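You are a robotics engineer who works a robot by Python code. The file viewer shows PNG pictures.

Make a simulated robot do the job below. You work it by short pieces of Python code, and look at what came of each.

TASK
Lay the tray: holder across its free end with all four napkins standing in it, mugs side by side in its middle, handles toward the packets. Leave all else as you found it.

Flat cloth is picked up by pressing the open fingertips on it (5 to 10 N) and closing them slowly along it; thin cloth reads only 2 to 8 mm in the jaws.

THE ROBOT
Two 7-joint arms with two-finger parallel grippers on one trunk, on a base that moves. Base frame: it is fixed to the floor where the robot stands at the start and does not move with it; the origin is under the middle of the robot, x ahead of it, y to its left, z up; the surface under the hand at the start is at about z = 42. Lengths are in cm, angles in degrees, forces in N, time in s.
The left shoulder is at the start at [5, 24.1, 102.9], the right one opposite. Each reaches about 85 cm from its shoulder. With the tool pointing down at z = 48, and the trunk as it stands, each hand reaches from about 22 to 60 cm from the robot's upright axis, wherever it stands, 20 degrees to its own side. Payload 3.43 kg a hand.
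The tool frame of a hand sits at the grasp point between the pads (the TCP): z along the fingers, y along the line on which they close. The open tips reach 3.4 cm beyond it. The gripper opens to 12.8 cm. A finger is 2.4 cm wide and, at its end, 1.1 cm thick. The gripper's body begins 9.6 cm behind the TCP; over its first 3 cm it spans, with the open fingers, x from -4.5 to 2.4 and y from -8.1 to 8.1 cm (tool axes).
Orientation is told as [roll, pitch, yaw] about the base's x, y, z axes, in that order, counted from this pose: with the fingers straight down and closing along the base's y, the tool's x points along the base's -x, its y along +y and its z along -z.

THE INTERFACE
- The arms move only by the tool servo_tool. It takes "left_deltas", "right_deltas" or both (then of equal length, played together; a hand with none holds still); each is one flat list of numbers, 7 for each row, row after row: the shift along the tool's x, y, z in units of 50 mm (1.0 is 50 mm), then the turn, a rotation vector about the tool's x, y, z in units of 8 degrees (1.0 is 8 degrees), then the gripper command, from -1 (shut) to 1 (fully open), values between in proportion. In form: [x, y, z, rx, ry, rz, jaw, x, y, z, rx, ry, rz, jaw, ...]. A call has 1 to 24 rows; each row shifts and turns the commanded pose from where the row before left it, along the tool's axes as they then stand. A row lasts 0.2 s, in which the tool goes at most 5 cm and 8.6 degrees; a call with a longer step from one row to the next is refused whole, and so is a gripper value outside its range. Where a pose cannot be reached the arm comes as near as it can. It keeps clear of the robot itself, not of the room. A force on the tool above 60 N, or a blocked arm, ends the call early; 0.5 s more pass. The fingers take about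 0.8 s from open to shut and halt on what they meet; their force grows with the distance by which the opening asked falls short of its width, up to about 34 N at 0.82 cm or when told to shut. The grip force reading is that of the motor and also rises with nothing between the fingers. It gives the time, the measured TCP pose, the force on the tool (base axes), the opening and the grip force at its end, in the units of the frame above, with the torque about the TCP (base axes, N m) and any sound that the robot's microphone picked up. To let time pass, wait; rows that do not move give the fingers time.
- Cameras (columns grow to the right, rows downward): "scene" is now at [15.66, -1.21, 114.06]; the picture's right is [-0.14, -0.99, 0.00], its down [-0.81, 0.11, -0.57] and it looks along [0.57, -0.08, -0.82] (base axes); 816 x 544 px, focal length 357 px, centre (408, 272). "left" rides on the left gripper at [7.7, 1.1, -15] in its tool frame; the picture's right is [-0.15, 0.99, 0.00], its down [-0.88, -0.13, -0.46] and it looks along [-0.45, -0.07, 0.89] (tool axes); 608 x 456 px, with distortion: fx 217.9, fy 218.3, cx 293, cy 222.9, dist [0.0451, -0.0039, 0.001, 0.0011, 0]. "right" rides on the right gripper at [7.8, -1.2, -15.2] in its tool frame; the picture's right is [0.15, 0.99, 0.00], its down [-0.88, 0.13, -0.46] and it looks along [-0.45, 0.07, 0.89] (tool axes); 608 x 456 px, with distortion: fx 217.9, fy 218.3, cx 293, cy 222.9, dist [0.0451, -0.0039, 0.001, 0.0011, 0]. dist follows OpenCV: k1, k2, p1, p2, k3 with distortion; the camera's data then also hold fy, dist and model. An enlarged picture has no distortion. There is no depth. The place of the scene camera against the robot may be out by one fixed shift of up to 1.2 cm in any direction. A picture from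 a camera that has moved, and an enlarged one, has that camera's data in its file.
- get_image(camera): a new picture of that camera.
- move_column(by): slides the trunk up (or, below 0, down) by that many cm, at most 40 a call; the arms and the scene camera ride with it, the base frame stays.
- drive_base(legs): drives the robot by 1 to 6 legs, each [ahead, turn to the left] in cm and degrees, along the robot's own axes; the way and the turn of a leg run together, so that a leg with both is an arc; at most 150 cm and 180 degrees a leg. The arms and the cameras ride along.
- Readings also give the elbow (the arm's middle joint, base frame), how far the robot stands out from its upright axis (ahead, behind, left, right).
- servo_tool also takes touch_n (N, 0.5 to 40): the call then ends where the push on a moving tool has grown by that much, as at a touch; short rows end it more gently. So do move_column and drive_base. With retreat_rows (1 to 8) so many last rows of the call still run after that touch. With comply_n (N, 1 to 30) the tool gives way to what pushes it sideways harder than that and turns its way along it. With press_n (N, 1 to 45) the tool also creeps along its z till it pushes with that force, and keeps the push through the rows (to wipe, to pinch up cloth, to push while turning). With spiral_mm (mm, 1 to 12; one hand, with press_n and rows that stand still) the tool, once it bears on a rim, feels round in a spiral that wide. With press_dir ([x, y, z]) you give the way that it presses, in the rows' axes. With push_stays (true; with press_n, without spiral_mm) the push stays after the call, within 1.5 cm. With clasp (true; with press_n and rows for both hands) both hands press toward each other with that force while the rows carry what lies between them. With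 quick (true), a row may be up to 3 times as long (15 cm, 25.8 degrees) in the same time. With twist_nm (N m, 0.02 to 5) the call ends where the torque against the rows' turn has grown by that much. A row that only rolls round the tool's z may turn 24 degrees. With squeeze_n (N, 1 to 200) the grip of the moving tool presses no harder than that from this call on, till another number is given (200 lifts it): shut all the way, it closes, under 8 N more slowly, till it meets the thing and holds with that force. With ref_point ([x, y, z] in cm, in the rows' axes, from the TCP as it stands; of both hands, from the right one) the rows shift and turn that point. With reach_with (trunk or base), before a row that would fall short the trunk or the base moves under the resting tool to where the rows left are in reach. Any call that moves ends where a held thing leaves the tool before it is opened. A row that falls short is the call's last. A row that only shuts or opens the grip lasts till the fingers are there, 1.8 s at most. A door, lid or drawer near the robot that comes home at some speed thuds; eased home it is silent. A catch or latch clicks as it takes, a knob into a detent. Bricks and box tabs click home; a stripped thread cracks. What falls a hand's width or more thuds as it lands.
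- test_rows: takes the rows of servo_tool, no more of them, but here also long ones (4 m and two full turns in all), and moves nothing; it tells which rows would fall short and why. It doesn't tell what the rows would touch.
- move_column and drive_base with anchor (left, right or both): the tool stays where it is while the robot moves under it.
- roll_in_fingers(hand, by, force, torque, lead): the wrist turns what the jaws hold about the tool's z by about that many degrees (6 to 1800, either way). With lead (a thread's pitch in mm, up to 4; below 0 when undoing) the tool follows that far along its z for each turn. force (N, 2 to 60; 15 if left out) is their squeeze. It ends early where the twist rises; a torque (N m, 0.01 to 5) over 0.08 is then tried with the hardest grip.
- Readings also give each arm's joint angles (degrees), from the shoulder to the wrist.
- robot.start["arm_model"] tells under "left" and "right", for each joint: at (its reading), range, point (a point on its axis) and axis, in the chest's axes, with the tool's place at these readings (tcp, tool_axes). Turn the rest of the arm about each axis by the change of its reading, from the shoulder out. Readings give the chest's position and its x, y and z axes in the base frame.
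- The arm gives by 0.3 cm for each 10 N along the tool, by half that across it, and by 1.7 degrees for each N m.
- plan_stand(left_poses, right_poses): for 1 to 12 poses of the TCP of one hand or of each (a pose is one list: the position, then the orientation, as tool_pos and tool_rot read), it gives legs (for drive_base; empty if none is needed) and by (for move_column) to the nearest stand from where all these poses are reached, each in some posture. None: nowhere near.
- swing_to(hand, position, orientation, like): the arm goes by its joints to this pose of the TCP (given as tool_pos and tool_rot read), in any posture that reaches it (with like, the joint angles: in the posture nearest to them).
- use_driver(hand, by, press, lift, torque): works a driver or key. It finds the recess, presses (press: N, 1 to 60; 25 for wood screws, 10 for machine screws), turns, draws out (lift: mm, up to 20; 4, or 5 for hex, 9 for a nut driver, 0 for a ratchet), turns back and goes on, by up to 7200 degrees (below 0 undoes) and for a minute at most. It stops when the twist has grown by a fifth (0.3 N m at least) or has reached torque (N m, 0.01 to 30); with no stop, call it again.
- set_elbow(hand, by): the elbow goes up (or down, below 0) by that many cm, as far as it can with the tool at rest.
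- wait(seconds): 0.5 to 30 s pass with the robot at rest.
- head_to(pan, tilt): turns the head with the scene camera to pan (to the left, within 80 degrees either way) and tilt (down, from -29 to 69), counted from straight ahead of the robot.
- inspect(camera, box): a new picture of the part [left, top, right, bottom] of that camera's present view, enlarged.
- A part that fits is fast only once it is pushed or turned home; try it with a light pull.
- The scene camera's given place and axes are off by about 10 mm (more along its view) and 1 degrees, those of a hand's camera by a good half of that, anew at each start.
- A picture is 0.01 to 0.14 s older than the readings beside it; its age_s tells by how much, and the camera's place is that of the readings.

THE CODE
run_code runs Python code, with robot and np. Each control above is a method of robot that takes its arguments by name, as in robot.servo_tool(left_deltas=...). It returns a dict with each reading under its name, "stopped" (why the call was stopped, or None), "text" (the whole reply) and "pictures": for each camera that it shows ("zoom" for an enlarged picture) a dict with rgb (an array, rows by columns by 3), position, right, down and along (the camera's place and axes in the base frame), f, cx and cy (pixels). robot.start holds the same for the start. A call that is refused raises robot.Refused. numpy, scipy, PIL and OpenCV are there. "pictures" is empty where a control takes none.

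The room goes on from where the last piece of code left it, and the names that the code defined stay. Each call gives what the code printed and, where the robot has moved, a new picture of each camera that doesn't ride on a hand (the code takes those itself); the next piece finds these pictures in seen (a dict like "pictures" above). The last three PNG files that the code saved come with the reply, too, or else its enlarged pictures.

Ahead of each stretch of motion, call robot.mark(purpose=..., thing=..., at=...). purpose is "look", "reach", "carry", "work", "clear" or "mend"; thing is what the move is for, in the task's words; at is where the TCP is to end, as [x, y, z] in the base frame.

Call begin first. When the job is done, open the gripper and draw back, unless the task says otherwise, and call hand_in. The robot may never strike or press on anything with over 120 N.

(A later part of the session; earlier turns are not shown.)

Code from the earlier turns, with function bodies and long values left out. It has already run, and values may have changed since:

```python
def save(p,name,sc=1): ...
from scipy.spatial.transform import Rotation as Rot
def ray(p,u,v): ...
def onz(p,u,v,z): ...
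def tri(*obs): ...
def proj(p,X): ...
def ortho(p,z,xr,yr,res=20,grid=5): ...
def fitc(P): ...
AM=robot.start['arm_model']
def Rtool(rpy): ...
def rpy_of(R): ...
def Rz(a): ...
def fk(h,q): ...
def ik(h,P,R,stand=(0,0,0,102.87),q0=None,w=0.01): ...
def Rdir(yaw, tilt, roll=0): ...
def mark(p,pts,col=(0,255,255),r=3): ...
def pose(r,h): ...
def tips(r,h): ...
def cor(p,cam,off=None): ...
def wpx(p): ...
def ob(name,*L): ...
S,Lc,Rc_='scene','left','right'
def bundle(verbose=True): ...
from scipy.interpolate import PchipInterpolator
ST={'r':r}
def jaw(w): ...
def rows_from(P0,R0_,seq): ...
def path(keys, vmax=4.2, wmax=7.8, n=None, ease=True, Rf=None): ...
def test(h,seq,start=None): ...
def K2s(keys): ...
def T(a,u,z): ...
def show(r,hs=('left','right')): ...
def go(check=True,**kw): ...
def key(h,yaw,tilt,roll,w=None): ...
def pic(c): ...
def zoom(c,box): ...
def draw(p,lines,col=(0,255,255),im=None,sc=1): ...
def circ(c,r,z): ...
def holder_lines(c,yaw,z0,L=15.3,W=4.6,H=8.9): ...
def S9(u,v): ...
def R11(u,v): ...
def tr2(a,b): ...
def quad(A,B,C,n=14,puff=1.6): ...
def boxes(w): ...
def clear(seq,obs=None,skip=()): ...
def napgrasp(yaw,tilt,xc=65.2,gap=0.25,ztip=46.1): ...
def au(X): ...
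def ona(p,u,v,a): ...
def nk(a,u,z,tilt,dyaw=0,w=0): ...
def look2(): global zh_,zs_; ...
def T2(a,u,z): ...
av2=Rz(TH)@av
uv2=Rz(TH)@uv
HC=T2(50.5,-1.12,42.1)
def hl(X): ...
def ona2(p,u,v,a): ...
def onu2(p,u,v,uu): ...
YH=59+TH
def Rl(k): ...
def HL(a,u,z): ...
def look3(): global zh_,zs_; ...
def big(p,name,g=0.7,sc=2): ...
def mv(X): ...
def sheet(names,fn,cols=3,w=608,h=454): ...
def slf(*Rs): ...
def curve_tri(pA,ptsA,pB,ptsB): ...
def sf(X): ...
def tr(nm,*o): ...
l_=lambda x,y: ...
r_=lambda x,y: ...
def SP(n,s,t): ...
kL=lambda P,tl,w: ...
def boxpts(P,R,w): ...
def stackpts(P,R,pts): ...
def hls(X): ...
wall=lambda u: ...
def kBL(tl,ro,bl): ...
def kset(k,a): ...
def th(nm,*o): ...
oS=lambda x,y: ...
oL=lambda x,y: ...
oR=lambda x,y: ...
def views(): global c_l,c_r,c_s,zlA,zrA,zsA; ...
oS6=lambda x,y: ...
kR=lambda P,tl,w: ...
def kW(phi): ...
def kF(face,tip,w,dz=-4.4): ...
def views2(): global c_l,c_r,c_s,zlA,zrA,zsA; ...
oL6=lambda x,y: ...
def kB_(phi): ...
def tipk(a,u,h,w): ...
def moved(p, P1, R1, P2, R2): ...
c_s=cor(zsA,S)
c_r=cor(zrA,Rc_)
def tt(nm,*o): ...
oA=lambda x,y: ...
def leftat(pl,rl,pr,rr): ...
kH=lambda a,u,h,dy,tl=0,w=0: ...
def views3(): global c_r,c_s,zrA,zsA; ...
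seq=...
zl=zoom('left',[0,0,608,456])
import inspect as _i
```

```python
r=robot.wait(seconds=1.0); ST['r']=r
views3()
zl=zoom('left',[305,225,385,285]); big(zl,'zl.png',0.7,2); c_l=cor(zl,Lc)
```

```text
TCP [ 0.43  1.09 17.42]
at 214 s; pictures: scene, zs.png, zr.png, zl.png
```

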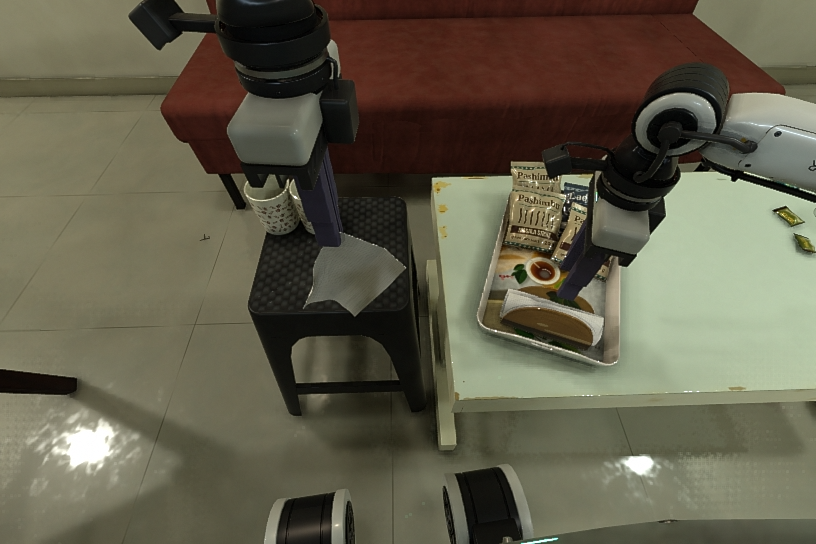

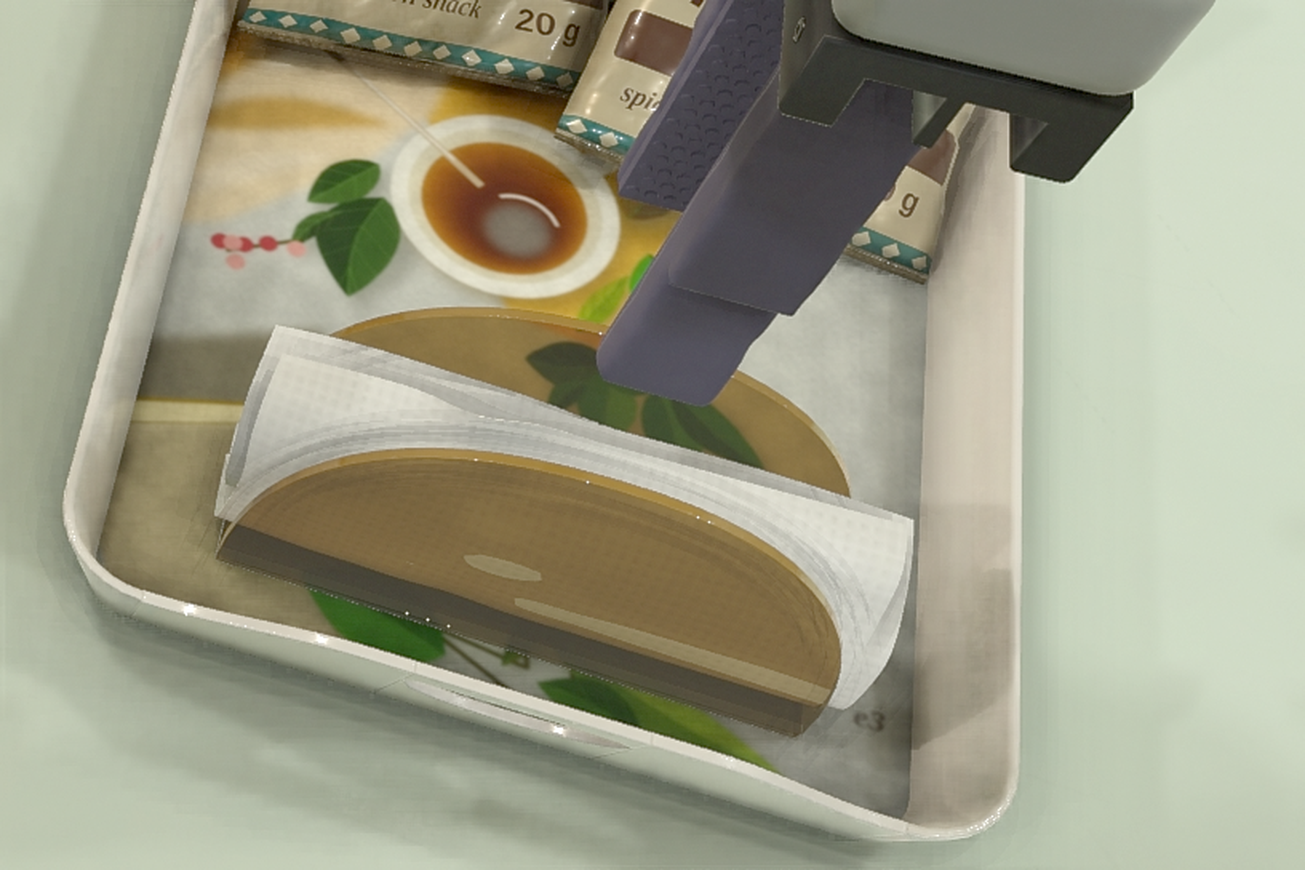

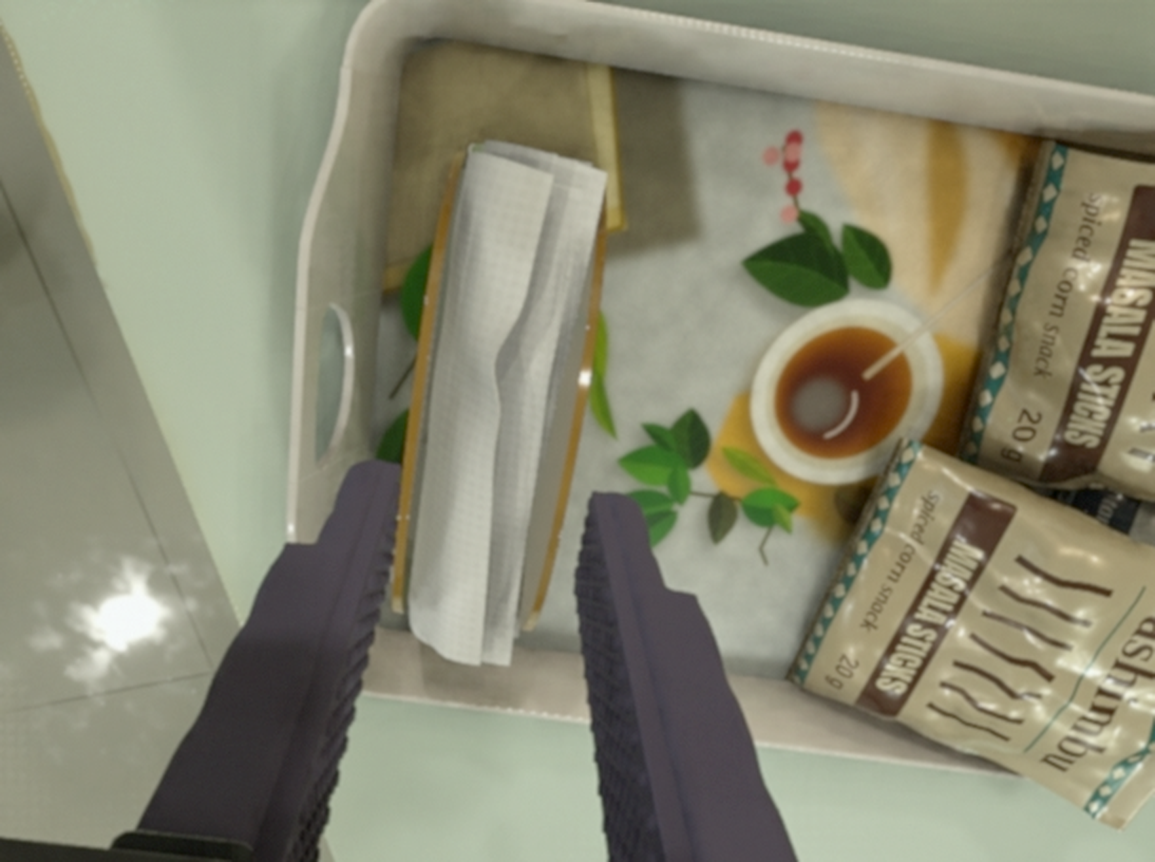

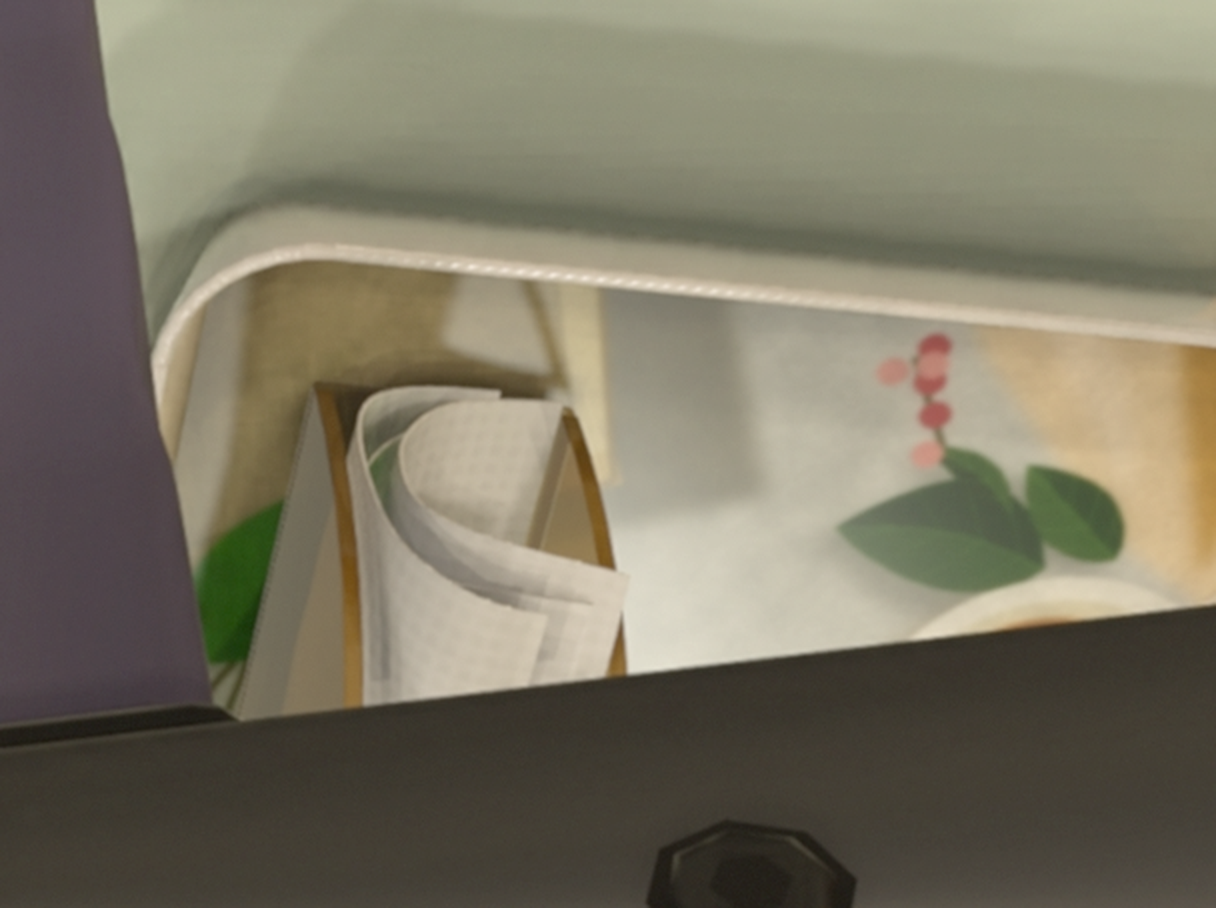

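```python
oS=lambda x,y:(c_s,x/1.6,y/1.6); oR=lambda x,y:(c_r,x/1.9,y/1.9)
th('n4 TL',oS(275,325),oR(607,170),oL(628,577))
th('n2 TL',oS(283,356),oR(553,171),oL(547,616))
th('n4 TR',oS(913,519),oR(511,665))
th('n2 TR',oS(908,533),oR(482,665))
p0=robot.start['pictures']['scene']; big(p0,'s0.png',0.7,1.6)
import os,glob
print(sorted(glob.glob('*.png'),key=os.path.getmtime))
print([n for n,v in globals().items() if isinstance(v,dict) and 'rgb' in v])
```

```text
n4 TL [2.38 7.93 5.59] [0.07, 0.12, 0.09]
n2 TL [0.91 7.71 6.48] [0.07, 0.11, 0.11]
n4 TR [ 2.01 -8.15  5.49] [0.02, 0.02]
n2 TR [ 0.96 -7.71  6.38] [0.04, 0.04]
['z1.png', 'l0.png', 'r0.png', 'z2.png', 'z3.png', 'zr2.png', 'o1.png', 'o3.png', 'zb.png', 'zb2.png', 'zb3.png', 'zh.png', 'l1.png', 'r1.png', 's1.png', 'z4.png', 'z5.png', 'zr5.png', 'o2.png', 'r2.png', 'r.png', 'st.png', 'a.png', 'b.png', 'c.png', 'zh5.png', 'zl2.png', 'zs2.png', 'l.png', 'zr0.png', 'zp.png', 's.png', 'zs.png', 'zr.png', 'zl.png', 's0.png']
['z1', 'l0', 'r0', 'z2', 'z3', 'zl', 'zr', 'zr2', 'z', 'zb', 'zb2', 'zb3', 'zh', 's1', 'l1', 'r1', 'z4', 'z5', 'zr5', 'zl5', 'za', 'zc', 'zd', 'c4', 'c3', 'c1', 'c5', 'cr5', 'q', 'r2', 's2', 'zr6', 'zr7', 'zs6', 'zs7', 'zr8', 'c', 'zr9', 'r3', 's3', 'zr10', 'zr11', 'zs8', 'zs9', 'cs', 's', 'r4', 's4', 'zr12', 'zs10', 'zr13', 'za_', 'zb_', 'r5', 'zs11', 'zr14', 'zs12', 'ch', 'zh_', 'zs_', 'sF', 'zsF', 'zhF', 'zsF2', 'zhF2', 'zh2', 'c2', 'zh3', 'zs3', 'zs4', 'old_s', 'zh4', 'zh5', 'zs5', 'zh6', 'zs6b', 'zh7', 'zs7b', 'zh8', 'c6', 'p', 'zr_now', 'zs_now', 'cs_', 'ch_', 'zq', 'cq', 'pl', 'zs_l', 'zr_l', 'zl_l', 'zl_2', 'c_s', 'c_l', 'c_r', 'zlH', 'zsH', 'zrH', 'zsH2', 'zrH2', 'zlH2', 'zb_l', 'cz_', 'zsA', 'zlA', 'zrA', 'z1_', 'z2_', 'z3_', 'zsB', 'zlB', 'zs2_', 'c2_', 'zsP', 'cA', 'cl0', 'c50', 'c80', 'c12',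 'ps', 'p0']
at 214 s; pictures: s0.png
```

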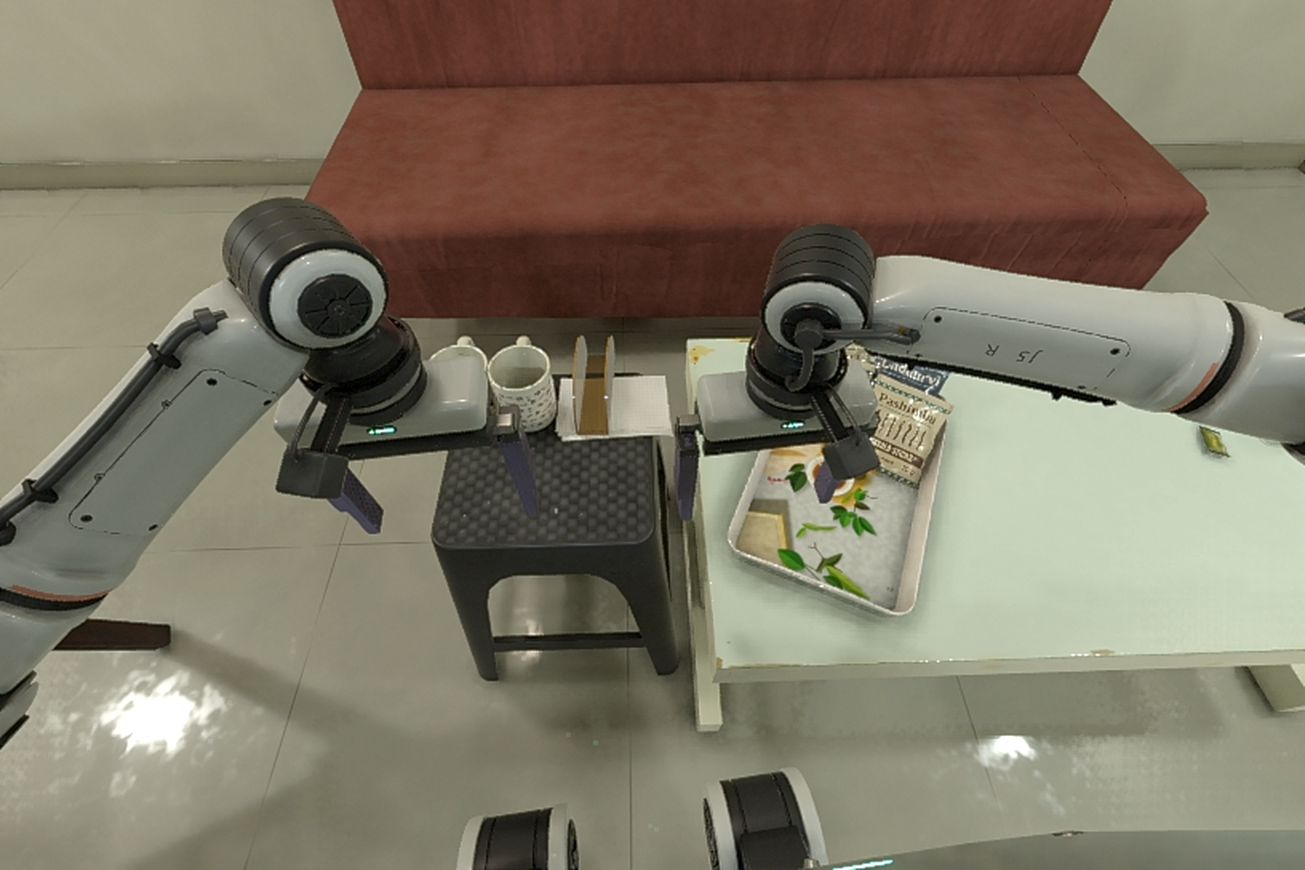

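```python
def onU(p,px,py,u):
    o=np.array(p['position']); d=ray(p,px,py)
    if isinstance(d,tuple): d=d[1]
    t=(u-(o-HC)@uv2)/(d@uv2); return hl(o+t*d)
prof2=[(500,392),(440,388),(400,390),(370,400),(357,425),(362,465),(385,515),(420,555),(470,592),(510,607),(547,616)]
prof4=[(562,405),(500,400),(450,403),(418,418),(402,445),(405,480),(430,512),(480,537),(540,552),(628,577)]
for nm,pr,u in (('n2',prof2,7.7),('n4',prof4,7.9)):
    Q=np.array([onU(c_l,x/2,y/2,u) for x,y in pr]); print(nm,Q[:,[0,2]].tolist(),'len',np.linalg.norm(np.diff(Q,axis=0),axis=1).sum().round(2))
def sim2(EI,mu,flap,belly,phi_t,X0,N=8,dt=6e-4,W=1.85,log=()):
    M=len(EI); l=10/N; g=981.; m=np.ones(N+1)*l; m[[0,-1]]=l/2; wi=1/m
    th0=np.zeros((M,N-1)); th0[:,N-3]=-np.radians(flap); th0[:,2]-=np.radians(belly)/2; th0[:,3]-=np.radians(belly)/2
    X=np.repeat(X0[None],M,0).copy(); V=np.zeros_like(X); kb=(EI*g/l)[:,None]; out={}; T=phi_t[0][-1]; thp=None
    for s_ in range(int(T/dt)):
        t=s_*dt; ph=np.radians(np.interp(t,phi_t[0],phi_t[1]))*(phi_t[2] if np.interp(t,phi_t[0],phi_t[1])>0 else np.ones(M))
        E=np.diff(X,axis=1); ang=np.arctan2(E[...,1],E[...,0]); th_=(np.diff(ang,axis=1)+np.pi)%(2*np.pi)-np.pi
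        if thp is None: thp=th_
        Mo=kb*((th_-th0)+0.0006*(th_-thp)/dt); thp=th_
        Te=np.zeros((M,N)); Te[:,:-1]+=Mo; Te[:,1:]-=Mo
        Fn=np.stack([-E[...,1],E[...,0]],-1)/l**2*Te[...,None]
        F=np.zeros_like(X); F[:,1:]+=Fn; F[:,:-1]-=Fn
        A=F*wi[None,:,None]; A[...,0]-=g*np.sin(ph)[:,None]; A[...,1]-=g*np.cos(ph)[:,None]
        V=(V+A*dt)*(1-8*dt); Y=X+V*dt
        for it in range(3):
            for par in (0,1):
                i=np.arange(par,N,2); D=Y[:,i+1]-Y[:,i]; L=np.linalg.norm(D,axis=2,keepdims=True); C=D*(1-l/L)/(wi[i]+wi[i+1])[None,:,None]
                Y[:,i]+=C*wi[i][None,:,None]; Y[:,i+1]-=C*wi[i+1][None,:,None]
            pen=np.maximum(-Y[...,1],0); Y[...,1]+=pen; dx=Y[...,0]-X[...,0]; Y[...,0]-=np.clip(dx,-mu[:,None]*pen,mu[:,None]*pen)
            pen=np.maximum(np.abs(Y[...,0])-W,0)*(Y[...,1]<9.6); Y[...,0]-=np.sign(Y[...,0])*pen; dz=Y[...,1]-X[...,1]; Y[...,1]-=np.clip(dz,-mu[:,None]*pen,mu[:,None]*pen)
        V=(Y-X)/dt; X=Y
        for tl in log:
            if tl not in out and t>=tl-2*dt: out[tl]=X.copy()
    return out
an=np.radians([178,165,135,100,70,45,25,15]); X0=np.vstack([[0,0],np.cumsum(1.25*np.c_[np.cos(an),np.sin(an)],0)]); X0[:,0]+=-1.84-X0[:,0].min(); X0[:,0]=np.minimum(X0[:,0],1.85); print(X0.round(1).tolist())
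import itertools,time
PR=np.array(list(itertools.product([18,28,40],[0.4,0.7,1.0],[25],[0,35],[60,95,110,122])),float)
t0=time.time()
o=sim2(PR[:,0],PR[:,1],PR[:,2],PR[:,3],([0,0.7,2.7,3.2,5.2,5.7,6.4,7.2],[0,0,100,100,-30,-30,0,0],PR[:,4]/100),X0,log=(0.7,3.2,7.2))
print(time.time()-t0)
for i,p_ in enumerate(PR): print(p_,'start h',o[0.7][i,:,1].max().round(1),'| tilted bottom',o[3.2][i,0].round(1),'top',o[3.2][i,-1].round(1),'| end bottom',o[7.2][i,0].round(1),'mid',o[7.2][i,4].round(1),'top',o[7.2][i,-1].round(1))
```

```text
35.  110. ] start h 4.8 | tilted bottom [1.8 0. ] top [-1.4  7.9] | end bottom [1.8 0. ] mid [-1.8  1.8] top [1.8 4.9]
[ 18.    0.7  25.   35.  122. ] start h 4.8 | tilted bottom [-1.8  0.2] top [-1.5 10.2] | end bottom [-1.8  0. ] mid [-1.7  5. ] top [1.8 8.2]
[18.  1. 25.  0. 60.] start h 4.6 | tilted bottom [1.8 0. ] top [-1.2  7.2] | end bottom [1.8 0. ] mid [-1.8  2. ] top [1.8 4.6]
[18.  1. 25.  0. 95.] start h 4.6 | tilted bottom [1.8 0. ] top [-1.4  7.4] | end bottom [1.8 0. ] mid [-1.8  2.1] top [1.8 4.6]
[ 18.   1.  25.   0. 110.] start h 4.6 | tilted bottom [1.8 0. ] top [-1.4  7.8] | end bottom [1.8 0. ] mid [-1.8  2.1] top [1.8 4.6]
[ 18.   1.  25.   0. 122.] start h 4.6 | tilted bottom [1.5 0. ] top [-1.3  8.3] | end bottom [1.8 0. ] mid [-1.8  2. ] top [1.8 4.6]
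[18.  1. 25. 35. 60.] start h 5.0 | tilted bottom [1.8 0. ] top [-1.3  7.1] | end bottom [1.8 0. ] mid [-1.8  2. ] top [1.8 5. ]
[18.  1. 25. 35. 95.] start h 5.0 | tilted bottom [1.8 0. ] top [-1.4  7.6] | end bottom [1.8 0. ] mid [-1.8  1.9] top [1.8 4.9]
[ 18.   1.  25.  35. 110.] start h 5.0 | tilted bottom [1.8 0. ] top [-1.4  7.9] | end bottom [1.8 0. ] mid [-1.8  1.9] top [1.8 4.9]
[ 18.   1.  25.  35. 122.] start h 5.0 | tilted bottom [1.8 0. ] top [-1.4  8.1] | end bottom [1.8 0. ] mid [-1.8  1.9] top [1.8 4.9]
[28.   0.4 25.   0.  60. ] start h 6.9 | tilted bottom [1.8 0. ] top [-1.   7.4] | end bottom [1.8 0. ] mid [-1.8  2.4] top [-0.3  6.9]
[28.   0.4 25.   0.  95. ] start h 6.9 | tilted bottom [-1.8  0. ] top [-1.2  9.9] | end bottom [-1.8  0. ] mid [1.8 2.4] top [1.8 7.3]
[ 28.    0.4  25.    0.  110. ] start h 6.9 | tilted bottom [-1.8  0.6] top [-1.2 10.5] | end bottom [-1.8  0. ] mid [1.8 2.4] top [1.8 7.3]
[ 28.    0.4  25.    0.  122. ] start h 6.9 | tilted bottom [-14.1  23.2] top [-23.7  24.9] | end bottom [-239.6   10.7] mid [-248.9   10.8] top [-259.9   10.9]
[28.   0.4 25.  35.  60. ] start h 4.9 | tilted bottom [1.8 0. ] top [-1.1  7.4] | end bottom [1.8 0. ] mid [-1.8  2. ] top [1.8 5. ]
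[28.   0.4 25.  35.  95. ] start h 4.9 | tilted bottom [1.8 0. ] top [-1.2  8. ] | end bottom [1.8 0. ] mid [-1.8  2. ] top [1.8 5. ]
[ 28.    0.4  25.   35.  110. ] start h 4.9 | tilted bottom [-1.8  0.5] top [-1.3 10.5] | end bottom [-1.8  0. ] mid [1.7 2.6] top [1.8 7.6]
[ 28.    0.4  25.   35.  122. ] start h 4.9 | tilted bottom [-13.9  22.4] top [-21.7  26.6] | end bottom [2.78231774e+22 2.02042300e+05] mid [2.78231774e+22 2.02042300e+05] top [2.78231774e+22 2.02042300e+05]
[28.   0.7 25.   0.  60. ] start h 6.9 | tilted bottom [1.8 0. ] top [-1.   7.4] | end bottom [1.8 0. ] mid [-1.8  2.4] top [-0.3  6.9]
[28.   0.7 25.   0.  95. ] start h 6.9 | tilted bottom [1.8 0. ] top [-1.2  8.1] | end bottom [1.8 0. ] mid [-1.8  2.4] top [-0.3  6.9]
[ 28.    0.7  25.    0.  110. ] start h 6.9 | tilted bottom [-0.8  0. ] top [-1.2  9.7] | end bottom [-1.8  0. ] mid [1.8 2.4] top [1.8 7.3]
[ 28.    0.7  25.    0.  122. ] start h 6.9 | tilted bottom [-1.8  0.8] top [-1.2 10.7] | end bottom [-1.8  0. ] mid [1.8 2.4] top [1.8 7.3]
[28.   0.7 25.  35.  60. ] start h 5.0 | tilted bottom [1.8 0. ] top [-1.1  7.4] | end bottom [1.8 0. ] mid [-1.8  2.1] top [1.8 5. ]
[28.   0.7 25.  35.  95. ] start h 5.0 | tilted bottom [1.8 0. ] top [-1.2  7.9] | end bottom [1.8 0. ] mid [-1.8  2.1] top [1.8 5. ]
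[ 28.    0.7  25.   35.  110. ] start h 5.0 | tilted bottom [1.6 0. ] top [-1.2  8.2] | end bottom [1.8 0. ] mid [-1.8  2.1] top [1.8 5. ]
[ 28.    0.7  25.   35.  122. ] start h 5.0 | tilted bottom [-1.8  0.3] top [-1.3 10.2] | end bottom [-1.8  0. ] mid [-1.6  5. ] top [1.8 8.4]
[28.  1. 25.  0. 60.] start h 6.9 | tilted bottom [1.8 0. ] top [-1.   7.3] | end bottom [1.8 0. ] mid [-1.8  2.3] top [-0.3  6.9]
[28.  1. 25.  0. 95.] start h 6.9 | tilted bottom [1.8 0. ] top [-1.2  7.9] | end bottom [1.8 0. ] mid [-1.8  2.3] top [-0.3  6.9]
[ 28.   1.  25.   0. 110.] start h 6.9 | tilted bottom [1.2 0. ] top [-1.2  8.6] | end bottom [1.8 0. ] mid [-1.8  2.3] top [-0.3  6.9]
[ 28.   1.  25.   0. 122.] start h 6.9 | tilted bottom [0.5 0. ] top [-1.1  9.2] | end bottom [-0.7  0. ] mid [-1.6  4.7] top [1.8 8. ]
[28.  1. 25. 35. 60.] start h 5.1 | tilted bottom [1.8 0. ] top [-1.1  7.3] | end bottom [1.8 0. ] mid [-1.8  2.2] top [1.8 5.1]
[28.  1. 25. 35. 95.] start h 5.1 | tilted bottom [1.8 0. ] top [-1.2  7.8] | end bottom [1.8 0. ] mid [-1.8  2.1] top [1.8 5.1]
[ 28.   1.  25.  35. 110.] start h 5.1 | tilted bottom [1.8 0. ] top [-1.2  8. ] | end bottom [1.8 0. ] mid [-1.8  2.2] top [1.8 5.1]
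[ 28.   1.  25.  35. 122.] start h 5.1 | tilted bottom [1.5 0. ] top [-1.2  8.4] | end bottom [1.8 0. ] mid [-1.8  2.1] top [1.8 5.1]
[40.   0.4 25.   0.  60. ] start h 7.1 | tilted bottom [1.8 0. ] top [-1.   7.9] | end bottom [1.8 0. ] mid [-1.8  2.8] top [-0.7  7.5]
[40.   0.4 25.   0.  95. ] start h 7.1 | tilted bottom [-1.8  0.1] top [-1.1  9.9] | end bottom [-1.8  0. ] mid [1.8 2.5] top [1.8 7.5]
[ 40.    0.4  25.    0.  110. ] start h 7.1 | tilted bottom [-1.8  0.3] top [-1.1 10.1] | end bottom [-1.8  0. ] mid [1.8 2.5] top [1.8 7.5]
[ 40.    0.4  25.    0.  122. ] start h 7.1 | tilted bottom [-11.6  20.3] top [-20.6  24.1] | end bottom [343729.5  13851.7] mid [343724.5  13852.5] top [343720.   13854.4]
[40.   0.4 25.  35.  60. ] start h 5.7 | tilted bottom [1.8 0. ] top [-1.   7.8] | end bottom [1.8 0. ] mid [-1.8  2.2] top [1.2 5.8]
[40.   0.4 25.  35.  95. ] start h 5.7 | tilted bottom [1.7 0. ] top [-1.   8.2] | end bottom [1.8 0. ] mid [-1.8  2.2] top [1.2 5.8]
[ 40.    0.4  25.   35.  110. ] start h 5.7 | tilted bottom [-1.7  0.5] top [-1.2 10.4] | end bottom [-1.8  0. ] mid [1.6 3.1] top [1.8 8.1]
[ 40.    0.4  25.   35.  122. ] start h 5.7 | tilted bottom [-13.3  21.3] top [-20.4  26.7] | end bottom [1282231.4   16017.4] mid [1282235.5   16020.2] top [1282240.3   16019.5]
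[40.   0.7 25.   0.  60. ] start h 7.2 | tilted bottom [1.8 0. ] top [-1.   7.8] | end bottom [1.8 0. ] mid [-1.7  3.1] top [-0.7  7.8]
[40.   0.7 25.   0.  95. ] start h 7.2 | tilted bottom [1. 0.] top [-1.   8.8] | end bottom [1.8 0. ] mid [-1.7  3.1] top [-0.7  7.8]
[ 40.    0.7  25.    0.  110. ] start h 7.2 | tilted bottom [-1.8  0. ] top [-1.1  9.9] | end bottom [-1.8  0. ] mid [1.8 2.5] top [1.8 7.5]
[ 40.    0.7  25.    0.  122. ] start h 7.2 | tilted bottom [-1.8  0.7] top [-1.1 10.5] | end bottom [-1.8  0. ] mid [1.8 2.5] top [1.8 7.5]
[40.   0.7 25.  35.  60. ] start h 6.0 | tilted bottom [1.8 0. ] top [-1.   7.7] | end bottom [1.8 0. ] mid [-1.8  2.2] top [1.2 5.9]
[40.   0.7 25.  35.  95. ] start h 6.0 | tilted bottom [1.8 0. ] top [-1.  8.] | end bottom [1.8 0. ] mid [-1.8  2.2] top [1.2 5.9]
[ 40.    0.7  25.   35.  110. ] start h 6.0 | tilted bottom [1.4 0. ] top [-1.   8.5] | end bottom [1.8 0. ] mid [-1.8  2.2] top [1.2 5.9]
[ 40.    0.7  25.   35.  122. ] start h 6.0 | tilted bottom [-1.6  0.4] top [-1.2 10.3] | end bottom [-1.5  0. ] mid [-1.6  5. ] top [1.8 8.4]
[40.  1. 25.  0. 60.] start h 7.2 | tilted bottom [1.8 0. ] top [-1.   7.8] | end bottom [1.8 0. ] mid [-1.7  3.1] top [-0.7  7.8]
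[40.  1. 25.  0. 95.] start h 7.2 | tilted bottom [1.7 0. ] top [-1.5  8.8] | end bottom [1.8 0. ] mid [-1.7  3.2] top [-0.7  7.9]
[ 40.   1.  25.   0. 110.] start h 7.2 | tilted bottom [0.2 0. ] top [-1.   9.4] | end bottom [0.7 0. ] mid [1.8 4.8] top [2.2 9.7]
[ 40.   1.  25.   0. 122.] start h 7.2 | tilted bottom [-1.8  0.1] top [-1.1  9.9] | end bottom [-1.8  0. ] mid [1.8 2.6] top [1.8 7.6]
[40.  1. 25. 35. 60.] start h 6.1 | tilted bottom [1.8 0. ] top [-1.   7.6] | end bottom [1.8 0. ] mid [-1.8  2.2] top [1.1 6. ]
[40.  1. 25. 35. 95.] start h 6.1 | tilted bottom [1.8 0. ] top [-1.   7.9] | end bottom [1.8 0. ] mid [-1.8  2.2] top [1.2 5.9]
[ 40.   1.  25.  35. 110.] start h 6.1 | tilted bottom [1.7 0. ] top [-1.   8.2] | end bottom [1.8 0. ] mid [-1.8  2.2] top [1.2 5.9]
[ 40.   1.  25.  35. 122.] start h 6.1 | tilted bottom [1.2 0. ] top [-1.1  8.7] | end bottom [1.8 0. ] mid [-1.8  2.2] top [1.2 5.9]
at 214 s; pictures: none, as the robot has not moved
```

```python
for nm,pr,u in (('n2',prof2,7.7),('n4',prof4,7.9)):
    Q=np.array([onU(c_l,x/2,y/2,u) for x,y in pr]); print(nm,Q[:,[0,2]].tolist(),'len',np.linalg.norm(np.diff(Q,axis=0),axis=1).sum().round(2))
for nm,(x,y) in dict(oldL=(215,571),oldR=(799,755),newL=(217,556),newR=(802,737)).items():
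    print(nm,hl(onz(c_s,x/1.6,y/1.6,42.1)))
print([ (j['range']) for j in robot.start['arm_model']['right']['joints']] if 'joints' in robot.start['arm_model']['right'] else robot.start['arm_model']['right'].keys())
PR=np.array(list(itertools.product([22,30,40],[0.7,1.0],[25],[15,35],[100])),float)
Xs=np.c_[np.full(9,-1.8),np.arange(9)*1.25]
for far in (-20,-35,-50,-65):
    o=sim2(PR[:,0],PR[:,1],PR[:,2],PR[:,3],([0,0.2,1.6,1.9,2.9,3.4],[45,45,far,far,0,0],PR[:,4]/100),Xs,log=(1.9,3.4))
    print(far,' | '.join('%s b%.1f m%.1f h%.1f'%(p_[[0,1,3]].tolist(),o[3.4][i,0,0],o[3.4][i,4,0],o[3.4][i,-1,1]) for i,p_ in enumerate(PR)))
```

```text
n2 [[1.44, 0.1], [0.38, 0.14], [-0.35, 0.31], [-0.93, 0.71], [-1.27, 1.51], [-1.36, 2.67], [-1.18, 4.03], [-0.77, 5.04], [-0.12, 5.9], [0.46, 6.2], [1.02, 6.35]] len 9.32
n4 [[2.37, 0.64], [1.29, 0.66], [0.39, 0.89], [-0.26, 1.43], [-0.66, 2.28], [-0.77, 3.29], [-0.5, 4.12], [0.22, 4.69], [1.14, 4.96], [2.47, 5.42]] len 8.97
oldL [-2.    7.48  0.  ]
oldR [-2.31 -7.79  0.  ]
newL [-1.53  7.51  0.  ]
newR [-1.77 -7.84  0.  ]
dict_keys(['at', 'range', 'point', 'axis', 'slides', 'tcp', 'tool_axes'])
-20 [22.0, 0.7, 15.0] b-1.8 m-1.6 h8.3 | [22.0, 0.7, 35.0] b-1.8 m-1.7 h8.3 | [22.0, 1.0, 15.0] b-1.8 m-1.6 h8.3 | [22.0, 1.0, 35.0] b-1.8 m-1.7 h8.2 | [30.0, 0.7, 15.0] b-1.8 m-1.6 h8.3 | [30.0, 0.7, 35.0] b-1.8 m-1.6 h8.4 | [30.0, 1.0, 15.0] b-1.8 m-1.6 h8.3 | [30.0, 1.0, 35.0] b-1.8 m-1.6 h8.3 | [40.0, 0.7, 15.0] b-1.8 m-1.5 h8.4 | [40.0, 0.7, 35.0] b-1.8 m-1.6 h8.4 | [40.0, 1.0, 15.0] b-1.8 m-1.6 h8.4 | [40.0, 1.0, 35.0] b-1.8 m-1.6 h8.4
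-35 [22.0, 0.7, 15.0] b-1.9 m1.9 h7.3 | [22.0, 0.7, 35.0] b-1.8 m-1.7 h8.3 | [22.0, 1.0, 15.0] b-1.9 m1.9 h7.3 | [22.0, 1.0, 35.0] b-1.8 m-1.7 h8.2 | [30.0, 0.7, 15.0] b-1.8 m-1.6 h8.3 | [30.0, 0.7, 35.0] b-1.8 m-1.6 h8.4 | [30.0, 1.0, 15.0] b-1.8 m-1.6 h8.3 | [30.0, 1.0, 35.0] b-1.8 m-1.6 h8.4 | [40.0, 0.7, 15.0] b-1.8 m-1.6 h8.3 | [40.0, 0.7, 35.0] b-1.8 m-1.6 h8.4 | [40.0, 1.0, 15.0] b-1.8 m-1.6 h8.3 | [40.0, 1.0, 35.0] b-1.8 m-1.6 h8.4
-50 [22.0, 0.7, 15.0] b-1.9 m1.9 h7.3 | [22.0, 0.7, 35.0] b-1.9 m1.7 h7.5 | [22.0, 1.0, 15.0] b-1.9 m1.9 h7.3 | [22.0, 1.0, 35.0] b-1.9 m1.7 h7.5 | [30.0, 0.7, 15.0] b-1.9 m1.8 h7.4 | [30.0, 0.7, 35.0] b-1.8 m-1.6 h8.4 | [30.0, 1.0, 15.0] b-1.9 m1.8 h7.5 | [30.0, 1.0, 35.0] b-1.8 m-1.6 h8.4 | [40.0, 0.7, 15.0] b-1.8 m-1.5 h8.4 | [40.0, 0.7, 35.0] b-1.8 m-1.6 h8.4 | [40.0, 1.0, 15.0] b-1.8 m-1.5 h8.4 | [40.0, 1.0, 35.0] b-1.8 m-1.6 h8.4
-65 [22.0, 0.7, 15.0] b-1.9 m1.9 h7.3 | [22.0, 0.7, 35.0] b-1.9 m1.7 h7.5 | [22.0, 1.0, 15.0] b-1.9 m1.9 h7.3 | [22.0, 1.0, 35.0] b-1.9 m1.7 h7.5 | [30.0, 0.7, 15.0] b-1.9 m1.8 h7.4 | [30.0, 0.7, 35.0] b-1.8 m-1.6 h8.4 | [30.0, 1.0, 15.0] b-1.9 m1.8 h7.5 | [30.0, 1.0, 35.0] b-1.8 m-1.6 h8.4 | [40.0, 0.7, 15.0] b-1.8 m-1.6 h8.4 | [40.0, 0.7, 35.0] b-1.8 m-1.6 h8.4 | [40.0, 1.0, 15.0] b-1.8 m-1.6 h8.4 | [40.0, 1.0, 35.0] b-1.8 m-1.6 h8.4
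at 214 s; pictures: none, as the robot has not moved
```

```python
HC=HC+0.5*av2
print(AM['right']['range'])
RU=lambda ph,yaw=0: Rz(yaw)@Rot.from_rotvec(-uv2*np.radians(ph)).as_matrix()@Rdir(YH,0,180)
q=np.array(ST['r']['right_joint angles'])
st_=(0.0,0.07,0.2,90.83)
print(ik('right',HL(0,0,8.9),RU(0),st_,q))
for P in ([48,-30,66],[52,-30,72],[55,-28,78],[52,-22,72]):
  for yw in (0,25):
    qq=q.copy(); print(P,yw)
    for ph in (40,80,105,130):
        qq,e,el=ik('right',P,RU(ph,yw),st_,qq); print('   ',ph,qq,e,el)
for P in ([41,-29,60],[38,-27,62],[40,-22,62]):
    qq=q.copy(); print(P)
    for ph in (-25,-50,-70,-90):
        qq,e,el=ik('right',P,RU(ph),st_,qq); print('   ',ph,qq,e,el)
```

```text
[[-66.0, 170.0], [-23.0, 147.0], [-147.0, 147.0], [2.0, 144.0], [-164.0, 164.0], [-115.0, 115.0], [-172.0, 172.0]]
(array([  55.,   59.,  -77.,  105., -111.,   79.,  -17.]), 0.0, array([ 20., -50.,  81.]))
[48, -30, 66] 0
    40 [  64.   60.  -76.  128. -145.   93.    1.] 0.0 [ 21. -50.  84.]
    80 [  99.   26. -145.  126. -162.  113.   60.] 3.31 [ 34. -36.  93.]
    105 [  94.   18. -145.  108. -162.  113.   61.] 11.62 [ 35. -32.  91.]
    130 [  58.   -4. -145.   30. -162.  113.   67.] 19.53 [ 30. -21.  73.]
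[48, -30, 66] 25
    40 [  61.   74.  -73.  131. -139.   67.  -24.] 0.0 [ 14. -53.  86.]
    80 [ -20.    1.   11.  131. -162.   32. -102.] 0.01 [ -4. -25.  61.]
    105 [ -23.   10.    4.  112. -162.  -15.  -98.] 0.0 [ -5. -29.  62.]
    130 [ -10.   14.   -5.   86. -162.  -56.  -96.] 0.0 [  2. -31.  61.]
[52, -30, 72] 0
    40 [  74.   57.  -72.  121. -136.   96.   -5.] 0.0 [ 23. -49.  86.]
    80 [ 110.   31. -145.  127. -162.  103.   52.] 1.69 [ 31. -39.  99.]
    105 [ 103.   19. -145.  112. -162.  113.   57.] 8.71 [ 34. -33.  96.]
    130 [  91.    8. -145.   80. -162.  113.   59.] 17.92 [ 36. -27.  90.]
[52, -30, 72] 25
    40 [  69.   69.  -68.  124. -128.   73.  -32.] 0.0 [ 17. -52.  87.]
    80 [  -4.   -7.   16.  132. -162.   50. -110.] 0.02 [  5. -21.  60.]
    105 [ -14.    8.    6.  117. -157.   -1. -104.] 0.0 [ -0. -28.  61.]
    130 [  -6.   13.   -3.   93. -162.  -44.  -97.] 0.0 [  4. -31.  61.]
[55, -28, 78] 0
    40 [  83.   50.  -72.  113. -130.  100.   -9.] 0.0 [ 27. -46.  89.]
    80 [ 115.   36. -137.  126. -162.   99.   41.] 0.01 [ 29. -41. 100.]
    105 [ 110.   18. -145.  115. -162.  113.   54.] 5.5 [ 34. -33. 100.]
    130 [ 104.   10. -145.   92. -162.  113.   54.] 15.12 [ 35. -28.  97.]
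[55, -28, 78] 25
    40 [  78.   61.  -66.  117. -122.   82.  -36.] 0.0 [ 22. -50.  88.]
    80 [  13.  -21.   24.  132. -162.   63. -126.] 1.86 [ 13. -14.  63.]
    105 [  -3.   -6.   11.  122. -141.   17. -130.] 0.0 [  5. -21.  60.]
    130 [   0.   14.   -6.   99. -152.  -33. -108.] 0.0 [  7. -31.  61.]
[52, -22, 72] 0
    40 [  77.   42.  -77.  119. -137.  104.    3.] 0.0 [ 29. -43.  86.]
    80 [ 100.   24. -133.  123. -162.  112.   47.] 0.0 [ 34. -35.  95.]
    105 [ 102.   11. -145.  109. -162.  113.   57.] 7.13 [ 35. -28.  95.]
    130 [  90.   -0. -145.   77. -162.  113.   55.] 16.6 [ 36. -23.  89.]
[52, -22, 72] 25
    40 [  73.   55.  -72.  125. -133.   84.  -22.] 0.0 [ 24. -48.  86.]
    80 [ 118.   21. -145.  133. -162.   92.   51.] 6.46 [ 32. -34. 103.]
    105 [ 109.    7. -145.  123. -162.  113.   62.] 12.11 [ 35. -27.  99.]
    130 [ 106.    2. -145.  106. -162.  113.   64.] 20.38 [ 35. -24.  98.]
[41, -29, 60]
    -25 [ 64.  53. -69.  88. -84. 102. -30.] 0.0 [ 23. -48.  83.]
    -50 [ 71.  41. -86.  55. -63. 113. -46.] 0.0 [ 29. -43.  83.]
    -70 [  85.   27. -145.   41.  -15.  113.  -67.] 3.31 [ 33. -37.  87.]
    -90 [  84.   30. -145.   51.   -8.  113.  -63.] 10.09 [ 32. -39.  86.]
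[38, -27, 62]
    -25 [ 64.  56. -69.  98. -81. 101. -22.] 0.0 [ 22. -49.  83.]
    -50 [ 67.  46. -76.  70. -64. 113. -35.] 0.0 [ 26. -45.  82.]
    -70 [  88.   28. -145.   48.  -14.  113.  -64.] 0.72 [ 33. -37.  88.]
    -90 [  86.   31. -145.   56.   -7.  113.  -61.] 7.39 [ 32. -39.  87.]
[40, -22, 62]
    -25 [ 65.  48. -69.  94. -82. 101. -17.] 0.0 [ 26. -46.  82.]
    -50 [ 66.  38. -73.  66. -66. 113. -30.] 0.0 [ 29. -42.  81.]
    -70 [  87.   21. -145.   43.   -9.  113.  -60.] 0.85 [ 34. -34.  88.]
    -90 [  85.   25. -145.   52.   -1.  113.  -58.] 7.18 [ 34. -36.  87.]
at 214 s; pictures: none, as the robot has not moved
```

```python
def track(keys,q,n=14):
    K=np.array(keys,float); s=np.linspace(0,len(K)-1,n); f=PchipInterpolator(np.arange(len(K)),K); out=[]
    for k_ in f(s):
        q,e,el=ik('right',k_[:3],RU(k_[3],k_[4]),st_,q); out.append((k_.round(0).tolist(),q.tolist(),e,el.tolist()))
    return out
q0_=np.array([55.,59,-77,105,-111,79,-17])
for yw,P in ((50,[52,-26,76]),(65,[50,-24,76]),(65,[52,-26,68])):
    print(yw,P)
    for o_ in track([list(HL(0,0,8.9))+[0,0],list(HL(1,0,16))+[8,8],[47,-28,P[2]-8,50,yw*0.75],P+[105,yw],[P[0]-1,P[1],P[2]+6,135,yw]],q0_,9): print('  ',o_)
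for yw,P in ((-20,[40,-26,62]),(-35,[42,-26,64])):
    print(yw,P)
    for o_ in track([list(HL(0,0,18))+[0,0],P+[-45,yw*0.7],[P[0]-3,P[1]+2,P[2]+4,-90,yw]],q0_,5): print('  ',o_)
```

```text
50 [52, -26, 76]
   ([41.0, -29.0, 51.0, 0.0, 0.0], [55.0, 59.0, -77.0, 105.0, -111.0, 79.0, -17.0], 0.0, [20.0, -50.0, 81.0])
   ([42.0, -30.0, 54.0, 2.0, 2.0], [58.0, 61.0, -75.0, 110.0, -111.0, 82.0, -18.0], 0.0, [20.0, -50.0, 82.0])
   ([42.0, -30.0, 58.0, 8.0, 8.0], [61.0, 64.0, -74.0, 116.0, -113.0, 84.0, -20.0], 0.0, [19.0, -51.0, 84.0])
   ([44.0, -29.0, 63.0, 25.0, 22.0], [62.0, 70.0, -73.0, 128.0, -125.0, 77.0, -26.0], 0.0, [16.0, -52.0, 86.0])
   ([47.0, -28.0, 68.0, 50.0, 38.0], [57.0, 82.0, -74.0, 136.0, -149.0, 50.0, -27.0], 0.0, [11.0, -54.0, 88.0])
   ([50.0, -27.0, 72.0, 79.0, 46.0], [-15.0, 56.0, -1.0, 131.0, -162.0, 25.0, -54.0], 0.01, [3.0, -50.0, 74.0])
   ([52.0, -26.0, 76.0, 105.0, 50.0], [-11.0, 41.0, -4.0, 117.0, -162.0, -8.0, -68.0], 0.0, [3.0, -44.0, 67.0])
   ([52.0, -26.0, 79.0, 123.0, 50.0], [-6.0, 34.0, -6.0, 109.0, -162.0, -27.0, -73.0], 0.0, [4.0, -41.0, 65.0])
   ([51.0, -26.0, 82.0, 135.0, 50.0], [-2.0, 29.0, -8.0, 104.0, -162.0, -39.0, -75.0], 0.0, [6.0, -39.0, 64.0])
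65 [50, -24, 76]
   ([41.0, -29.0, 51.0, 0.0, 0.0], [55.0, 59.0, -77.0, 105.0, -111.0, 79.0, -17.0], 0.0, [20.0, -50.0, 81.0])
   ([42.0, -30.0, 54.0, 2.0, 2.0], [58.0, 61.0, -75.0, 110.0, -111.0, 82.0, -18.0], 0.0, [20.0, -50.0, 82.0])
   ([42.0, -30.0, 58.0, 8.0, 8.0], [61.0, 64.0, -74.0, 116.0, -113.0, 84.0, -20.0], 0.0, [19.0, -51.0, 84.0])
   ([44.0, -29.0, 63.0, 25.0, 27.0], [62.0, 72.0, -73.0, 127.0, -123.0, 74.0, -32.0], 0.0, [16.0, -53.0, 86.0])
   ([47.0, -28.0, 68.0, 50.0, 49.0], [59.0, 87.0, -75.0, 132.0, -135.0, 36.0, -47.0], 0.0, [9.0, -55.0, 89.0])
   ([49.0, -26.0, 72.0, 79.0, 60.0], [53.0, 88.0, -83.0, 125.0, -76.0, -14.0, -121.0], 0.02, [8.0, -55.0, 89.0])
   ([50.0, -24.0, 76.0, 105.0, 65.0], [51.0, 78.0, -88.0, 113.0, -110.0, -45.0, -94.0], 0.0, [12.0, -54.0, 86.0])
   ([50.0, -24.0, 79.0, 123.0, 65.0], [47.0, 70.0, -87.0, 106.0, -112.0, -63.0, -94.0], 0.0, [15.0, -52.0, 82.0])
   ([49.0, -24.0, 82.0, 135.0, 65.0], [46.0, 65.0, -85.0, 102.0, -114.0, -74.0, -95.0], 0.0, [16.0, -51.0, 81.0])
65 [52, -26, 68]
   ([41.0, -29.0, 51.0, 0.0, 0.0], [55.0, 59.0, -77.0, 105.0, -111.0, 79.0, -17.0], 0.0, [20.0, -50.0, 81.0])
   ([42.0, -30.0, 55.0, 2.0, 2.0], [59.0, 62.0, -75.0, 111.0, -110.0, 83.0, -17.0], 0.0, [20.0, -50.0, 83.0])
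   ([42.0, -30.0, 58.0, 8.0, 8.0], [61.0, 64.0, -74.0, 116.0, -113.0, 84.0, -20.0], 0.0, [19.0, -51.0, 84.0])
   ([44.0, -29.0, 59.0, 25.0, 27.0], [58.0, 70.0, -76.0, 125.0, -129.0, 69.0, -30.0], 0.0, [16.0, -53.0, 85.0])
   ([47.0, -28.0, 60.0, 50.0, 49.0], [48.0, 81.0, -79.0, 125.0, -157.0, 29.0, -33.0], 0.0, [10.0, -54.0, 87.0])
   ([50.0, -27.0, 64.0, 79.0, 60.0], [-8.0, 66.0, -21.0, 112.0, -162.0, -6.0, -53.0], 0.01, [5.0, -52.0, 78.0])
   ([52.0, -26.0, 68.0, 105.0, 65.0], [-0.0, 53.0, -25.0, 95.0, -162.0, -37.0, -59.0], 0.0, [7.0, -48.0, 72.0])
   ([52.0, -26.0, 71.0, 123.0, 65.0], [4.0, 43.0, -24.0, 86.0, -162.0, -53.0, -62.0], 0.0, [8.0, -45.0, 68.0])
   ([51.0, -26.0, 74.0, 135.0, 65.0], [6.0, 37.0, -23.0, 82.0, -161.0, -63.0, -63.0], 0.0, [10.0, -42.0, 66.0])
-20 [40, -26, 62]
   ([41.0, -29.0, 60.0, 0.0, 0.0], [64.0, 62.0, -72.0, 112.0, -103.0, 90.0, -15.0], 0.0, [20.0, -51.0, 84.0])
   ([41.0, -28.0, 61.0, -22.0, -8.0], [64.0, 55.0, -69.0, 93.0, -83.0, 98.0, -19.0], 0.0, [23.0, -48.0, 83.0])
   ([40.0, -26.0, 62.0, -45.0, -14.0], [61.0, 50.0, -66.0, 75.0, -67.0, 106.0, -22.0], 0.0, [24.0, -46.0, 81.0])
   ([39.0, -25.0, 64.0, -68.0, -18.0], [62.0, 46.0, -74.0, 60.0, -47.0, 113.0, -27.0], 0.0, [26.0, -45.0, 80.0])
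   ([37.0, -24.0, 66.0, -90.0, -20.0], [81.0, 41.0, -131.0, 57.0, -0.0, 113.0, -47.0], 1.24, [29.0, -43.0, 86.0])
-35 [42, -26, 64]
   ([41.0, -29.0, 60.0, 0.0, 0.0], [64.0, 62.0, -72.0, 112.0, -103.0, 90.0, -15.0], 0.0, [20.0, -51.0, 84.0])
   ([42.0, -28.0, 62.0, -22.0, -14.0], [65.0, 56.0, -67.0, 92.0, -82.0, 97.0, -14.0], 0.0, [23.0, -48.0, 83.0])
   ([42.0, -26.0, 64.0, -45.0, -24.0], [61.0, 52.0, -63.0, 75.0, -64.0, 103.0, -15.0], 0.0, [24.0, -47.0, 82.0])
   ([41.0, -25.0, 66.0, -68.0, -31.0], [55.0, 50.0, -59.0, 64.0, -47.0, 108.0, -16.0], 0.0, [23.0, -47.0, 79.0])
   ([39.0, -24.0, 68.0, -90.0, -35.0], [45.0, 49.0, -55.0, 61.0, -30.0, 111.0, -16.0], 0.0, [21.0, -46.0, 76.0])
at 214 s; pictures: none, as the robot has not moved
```

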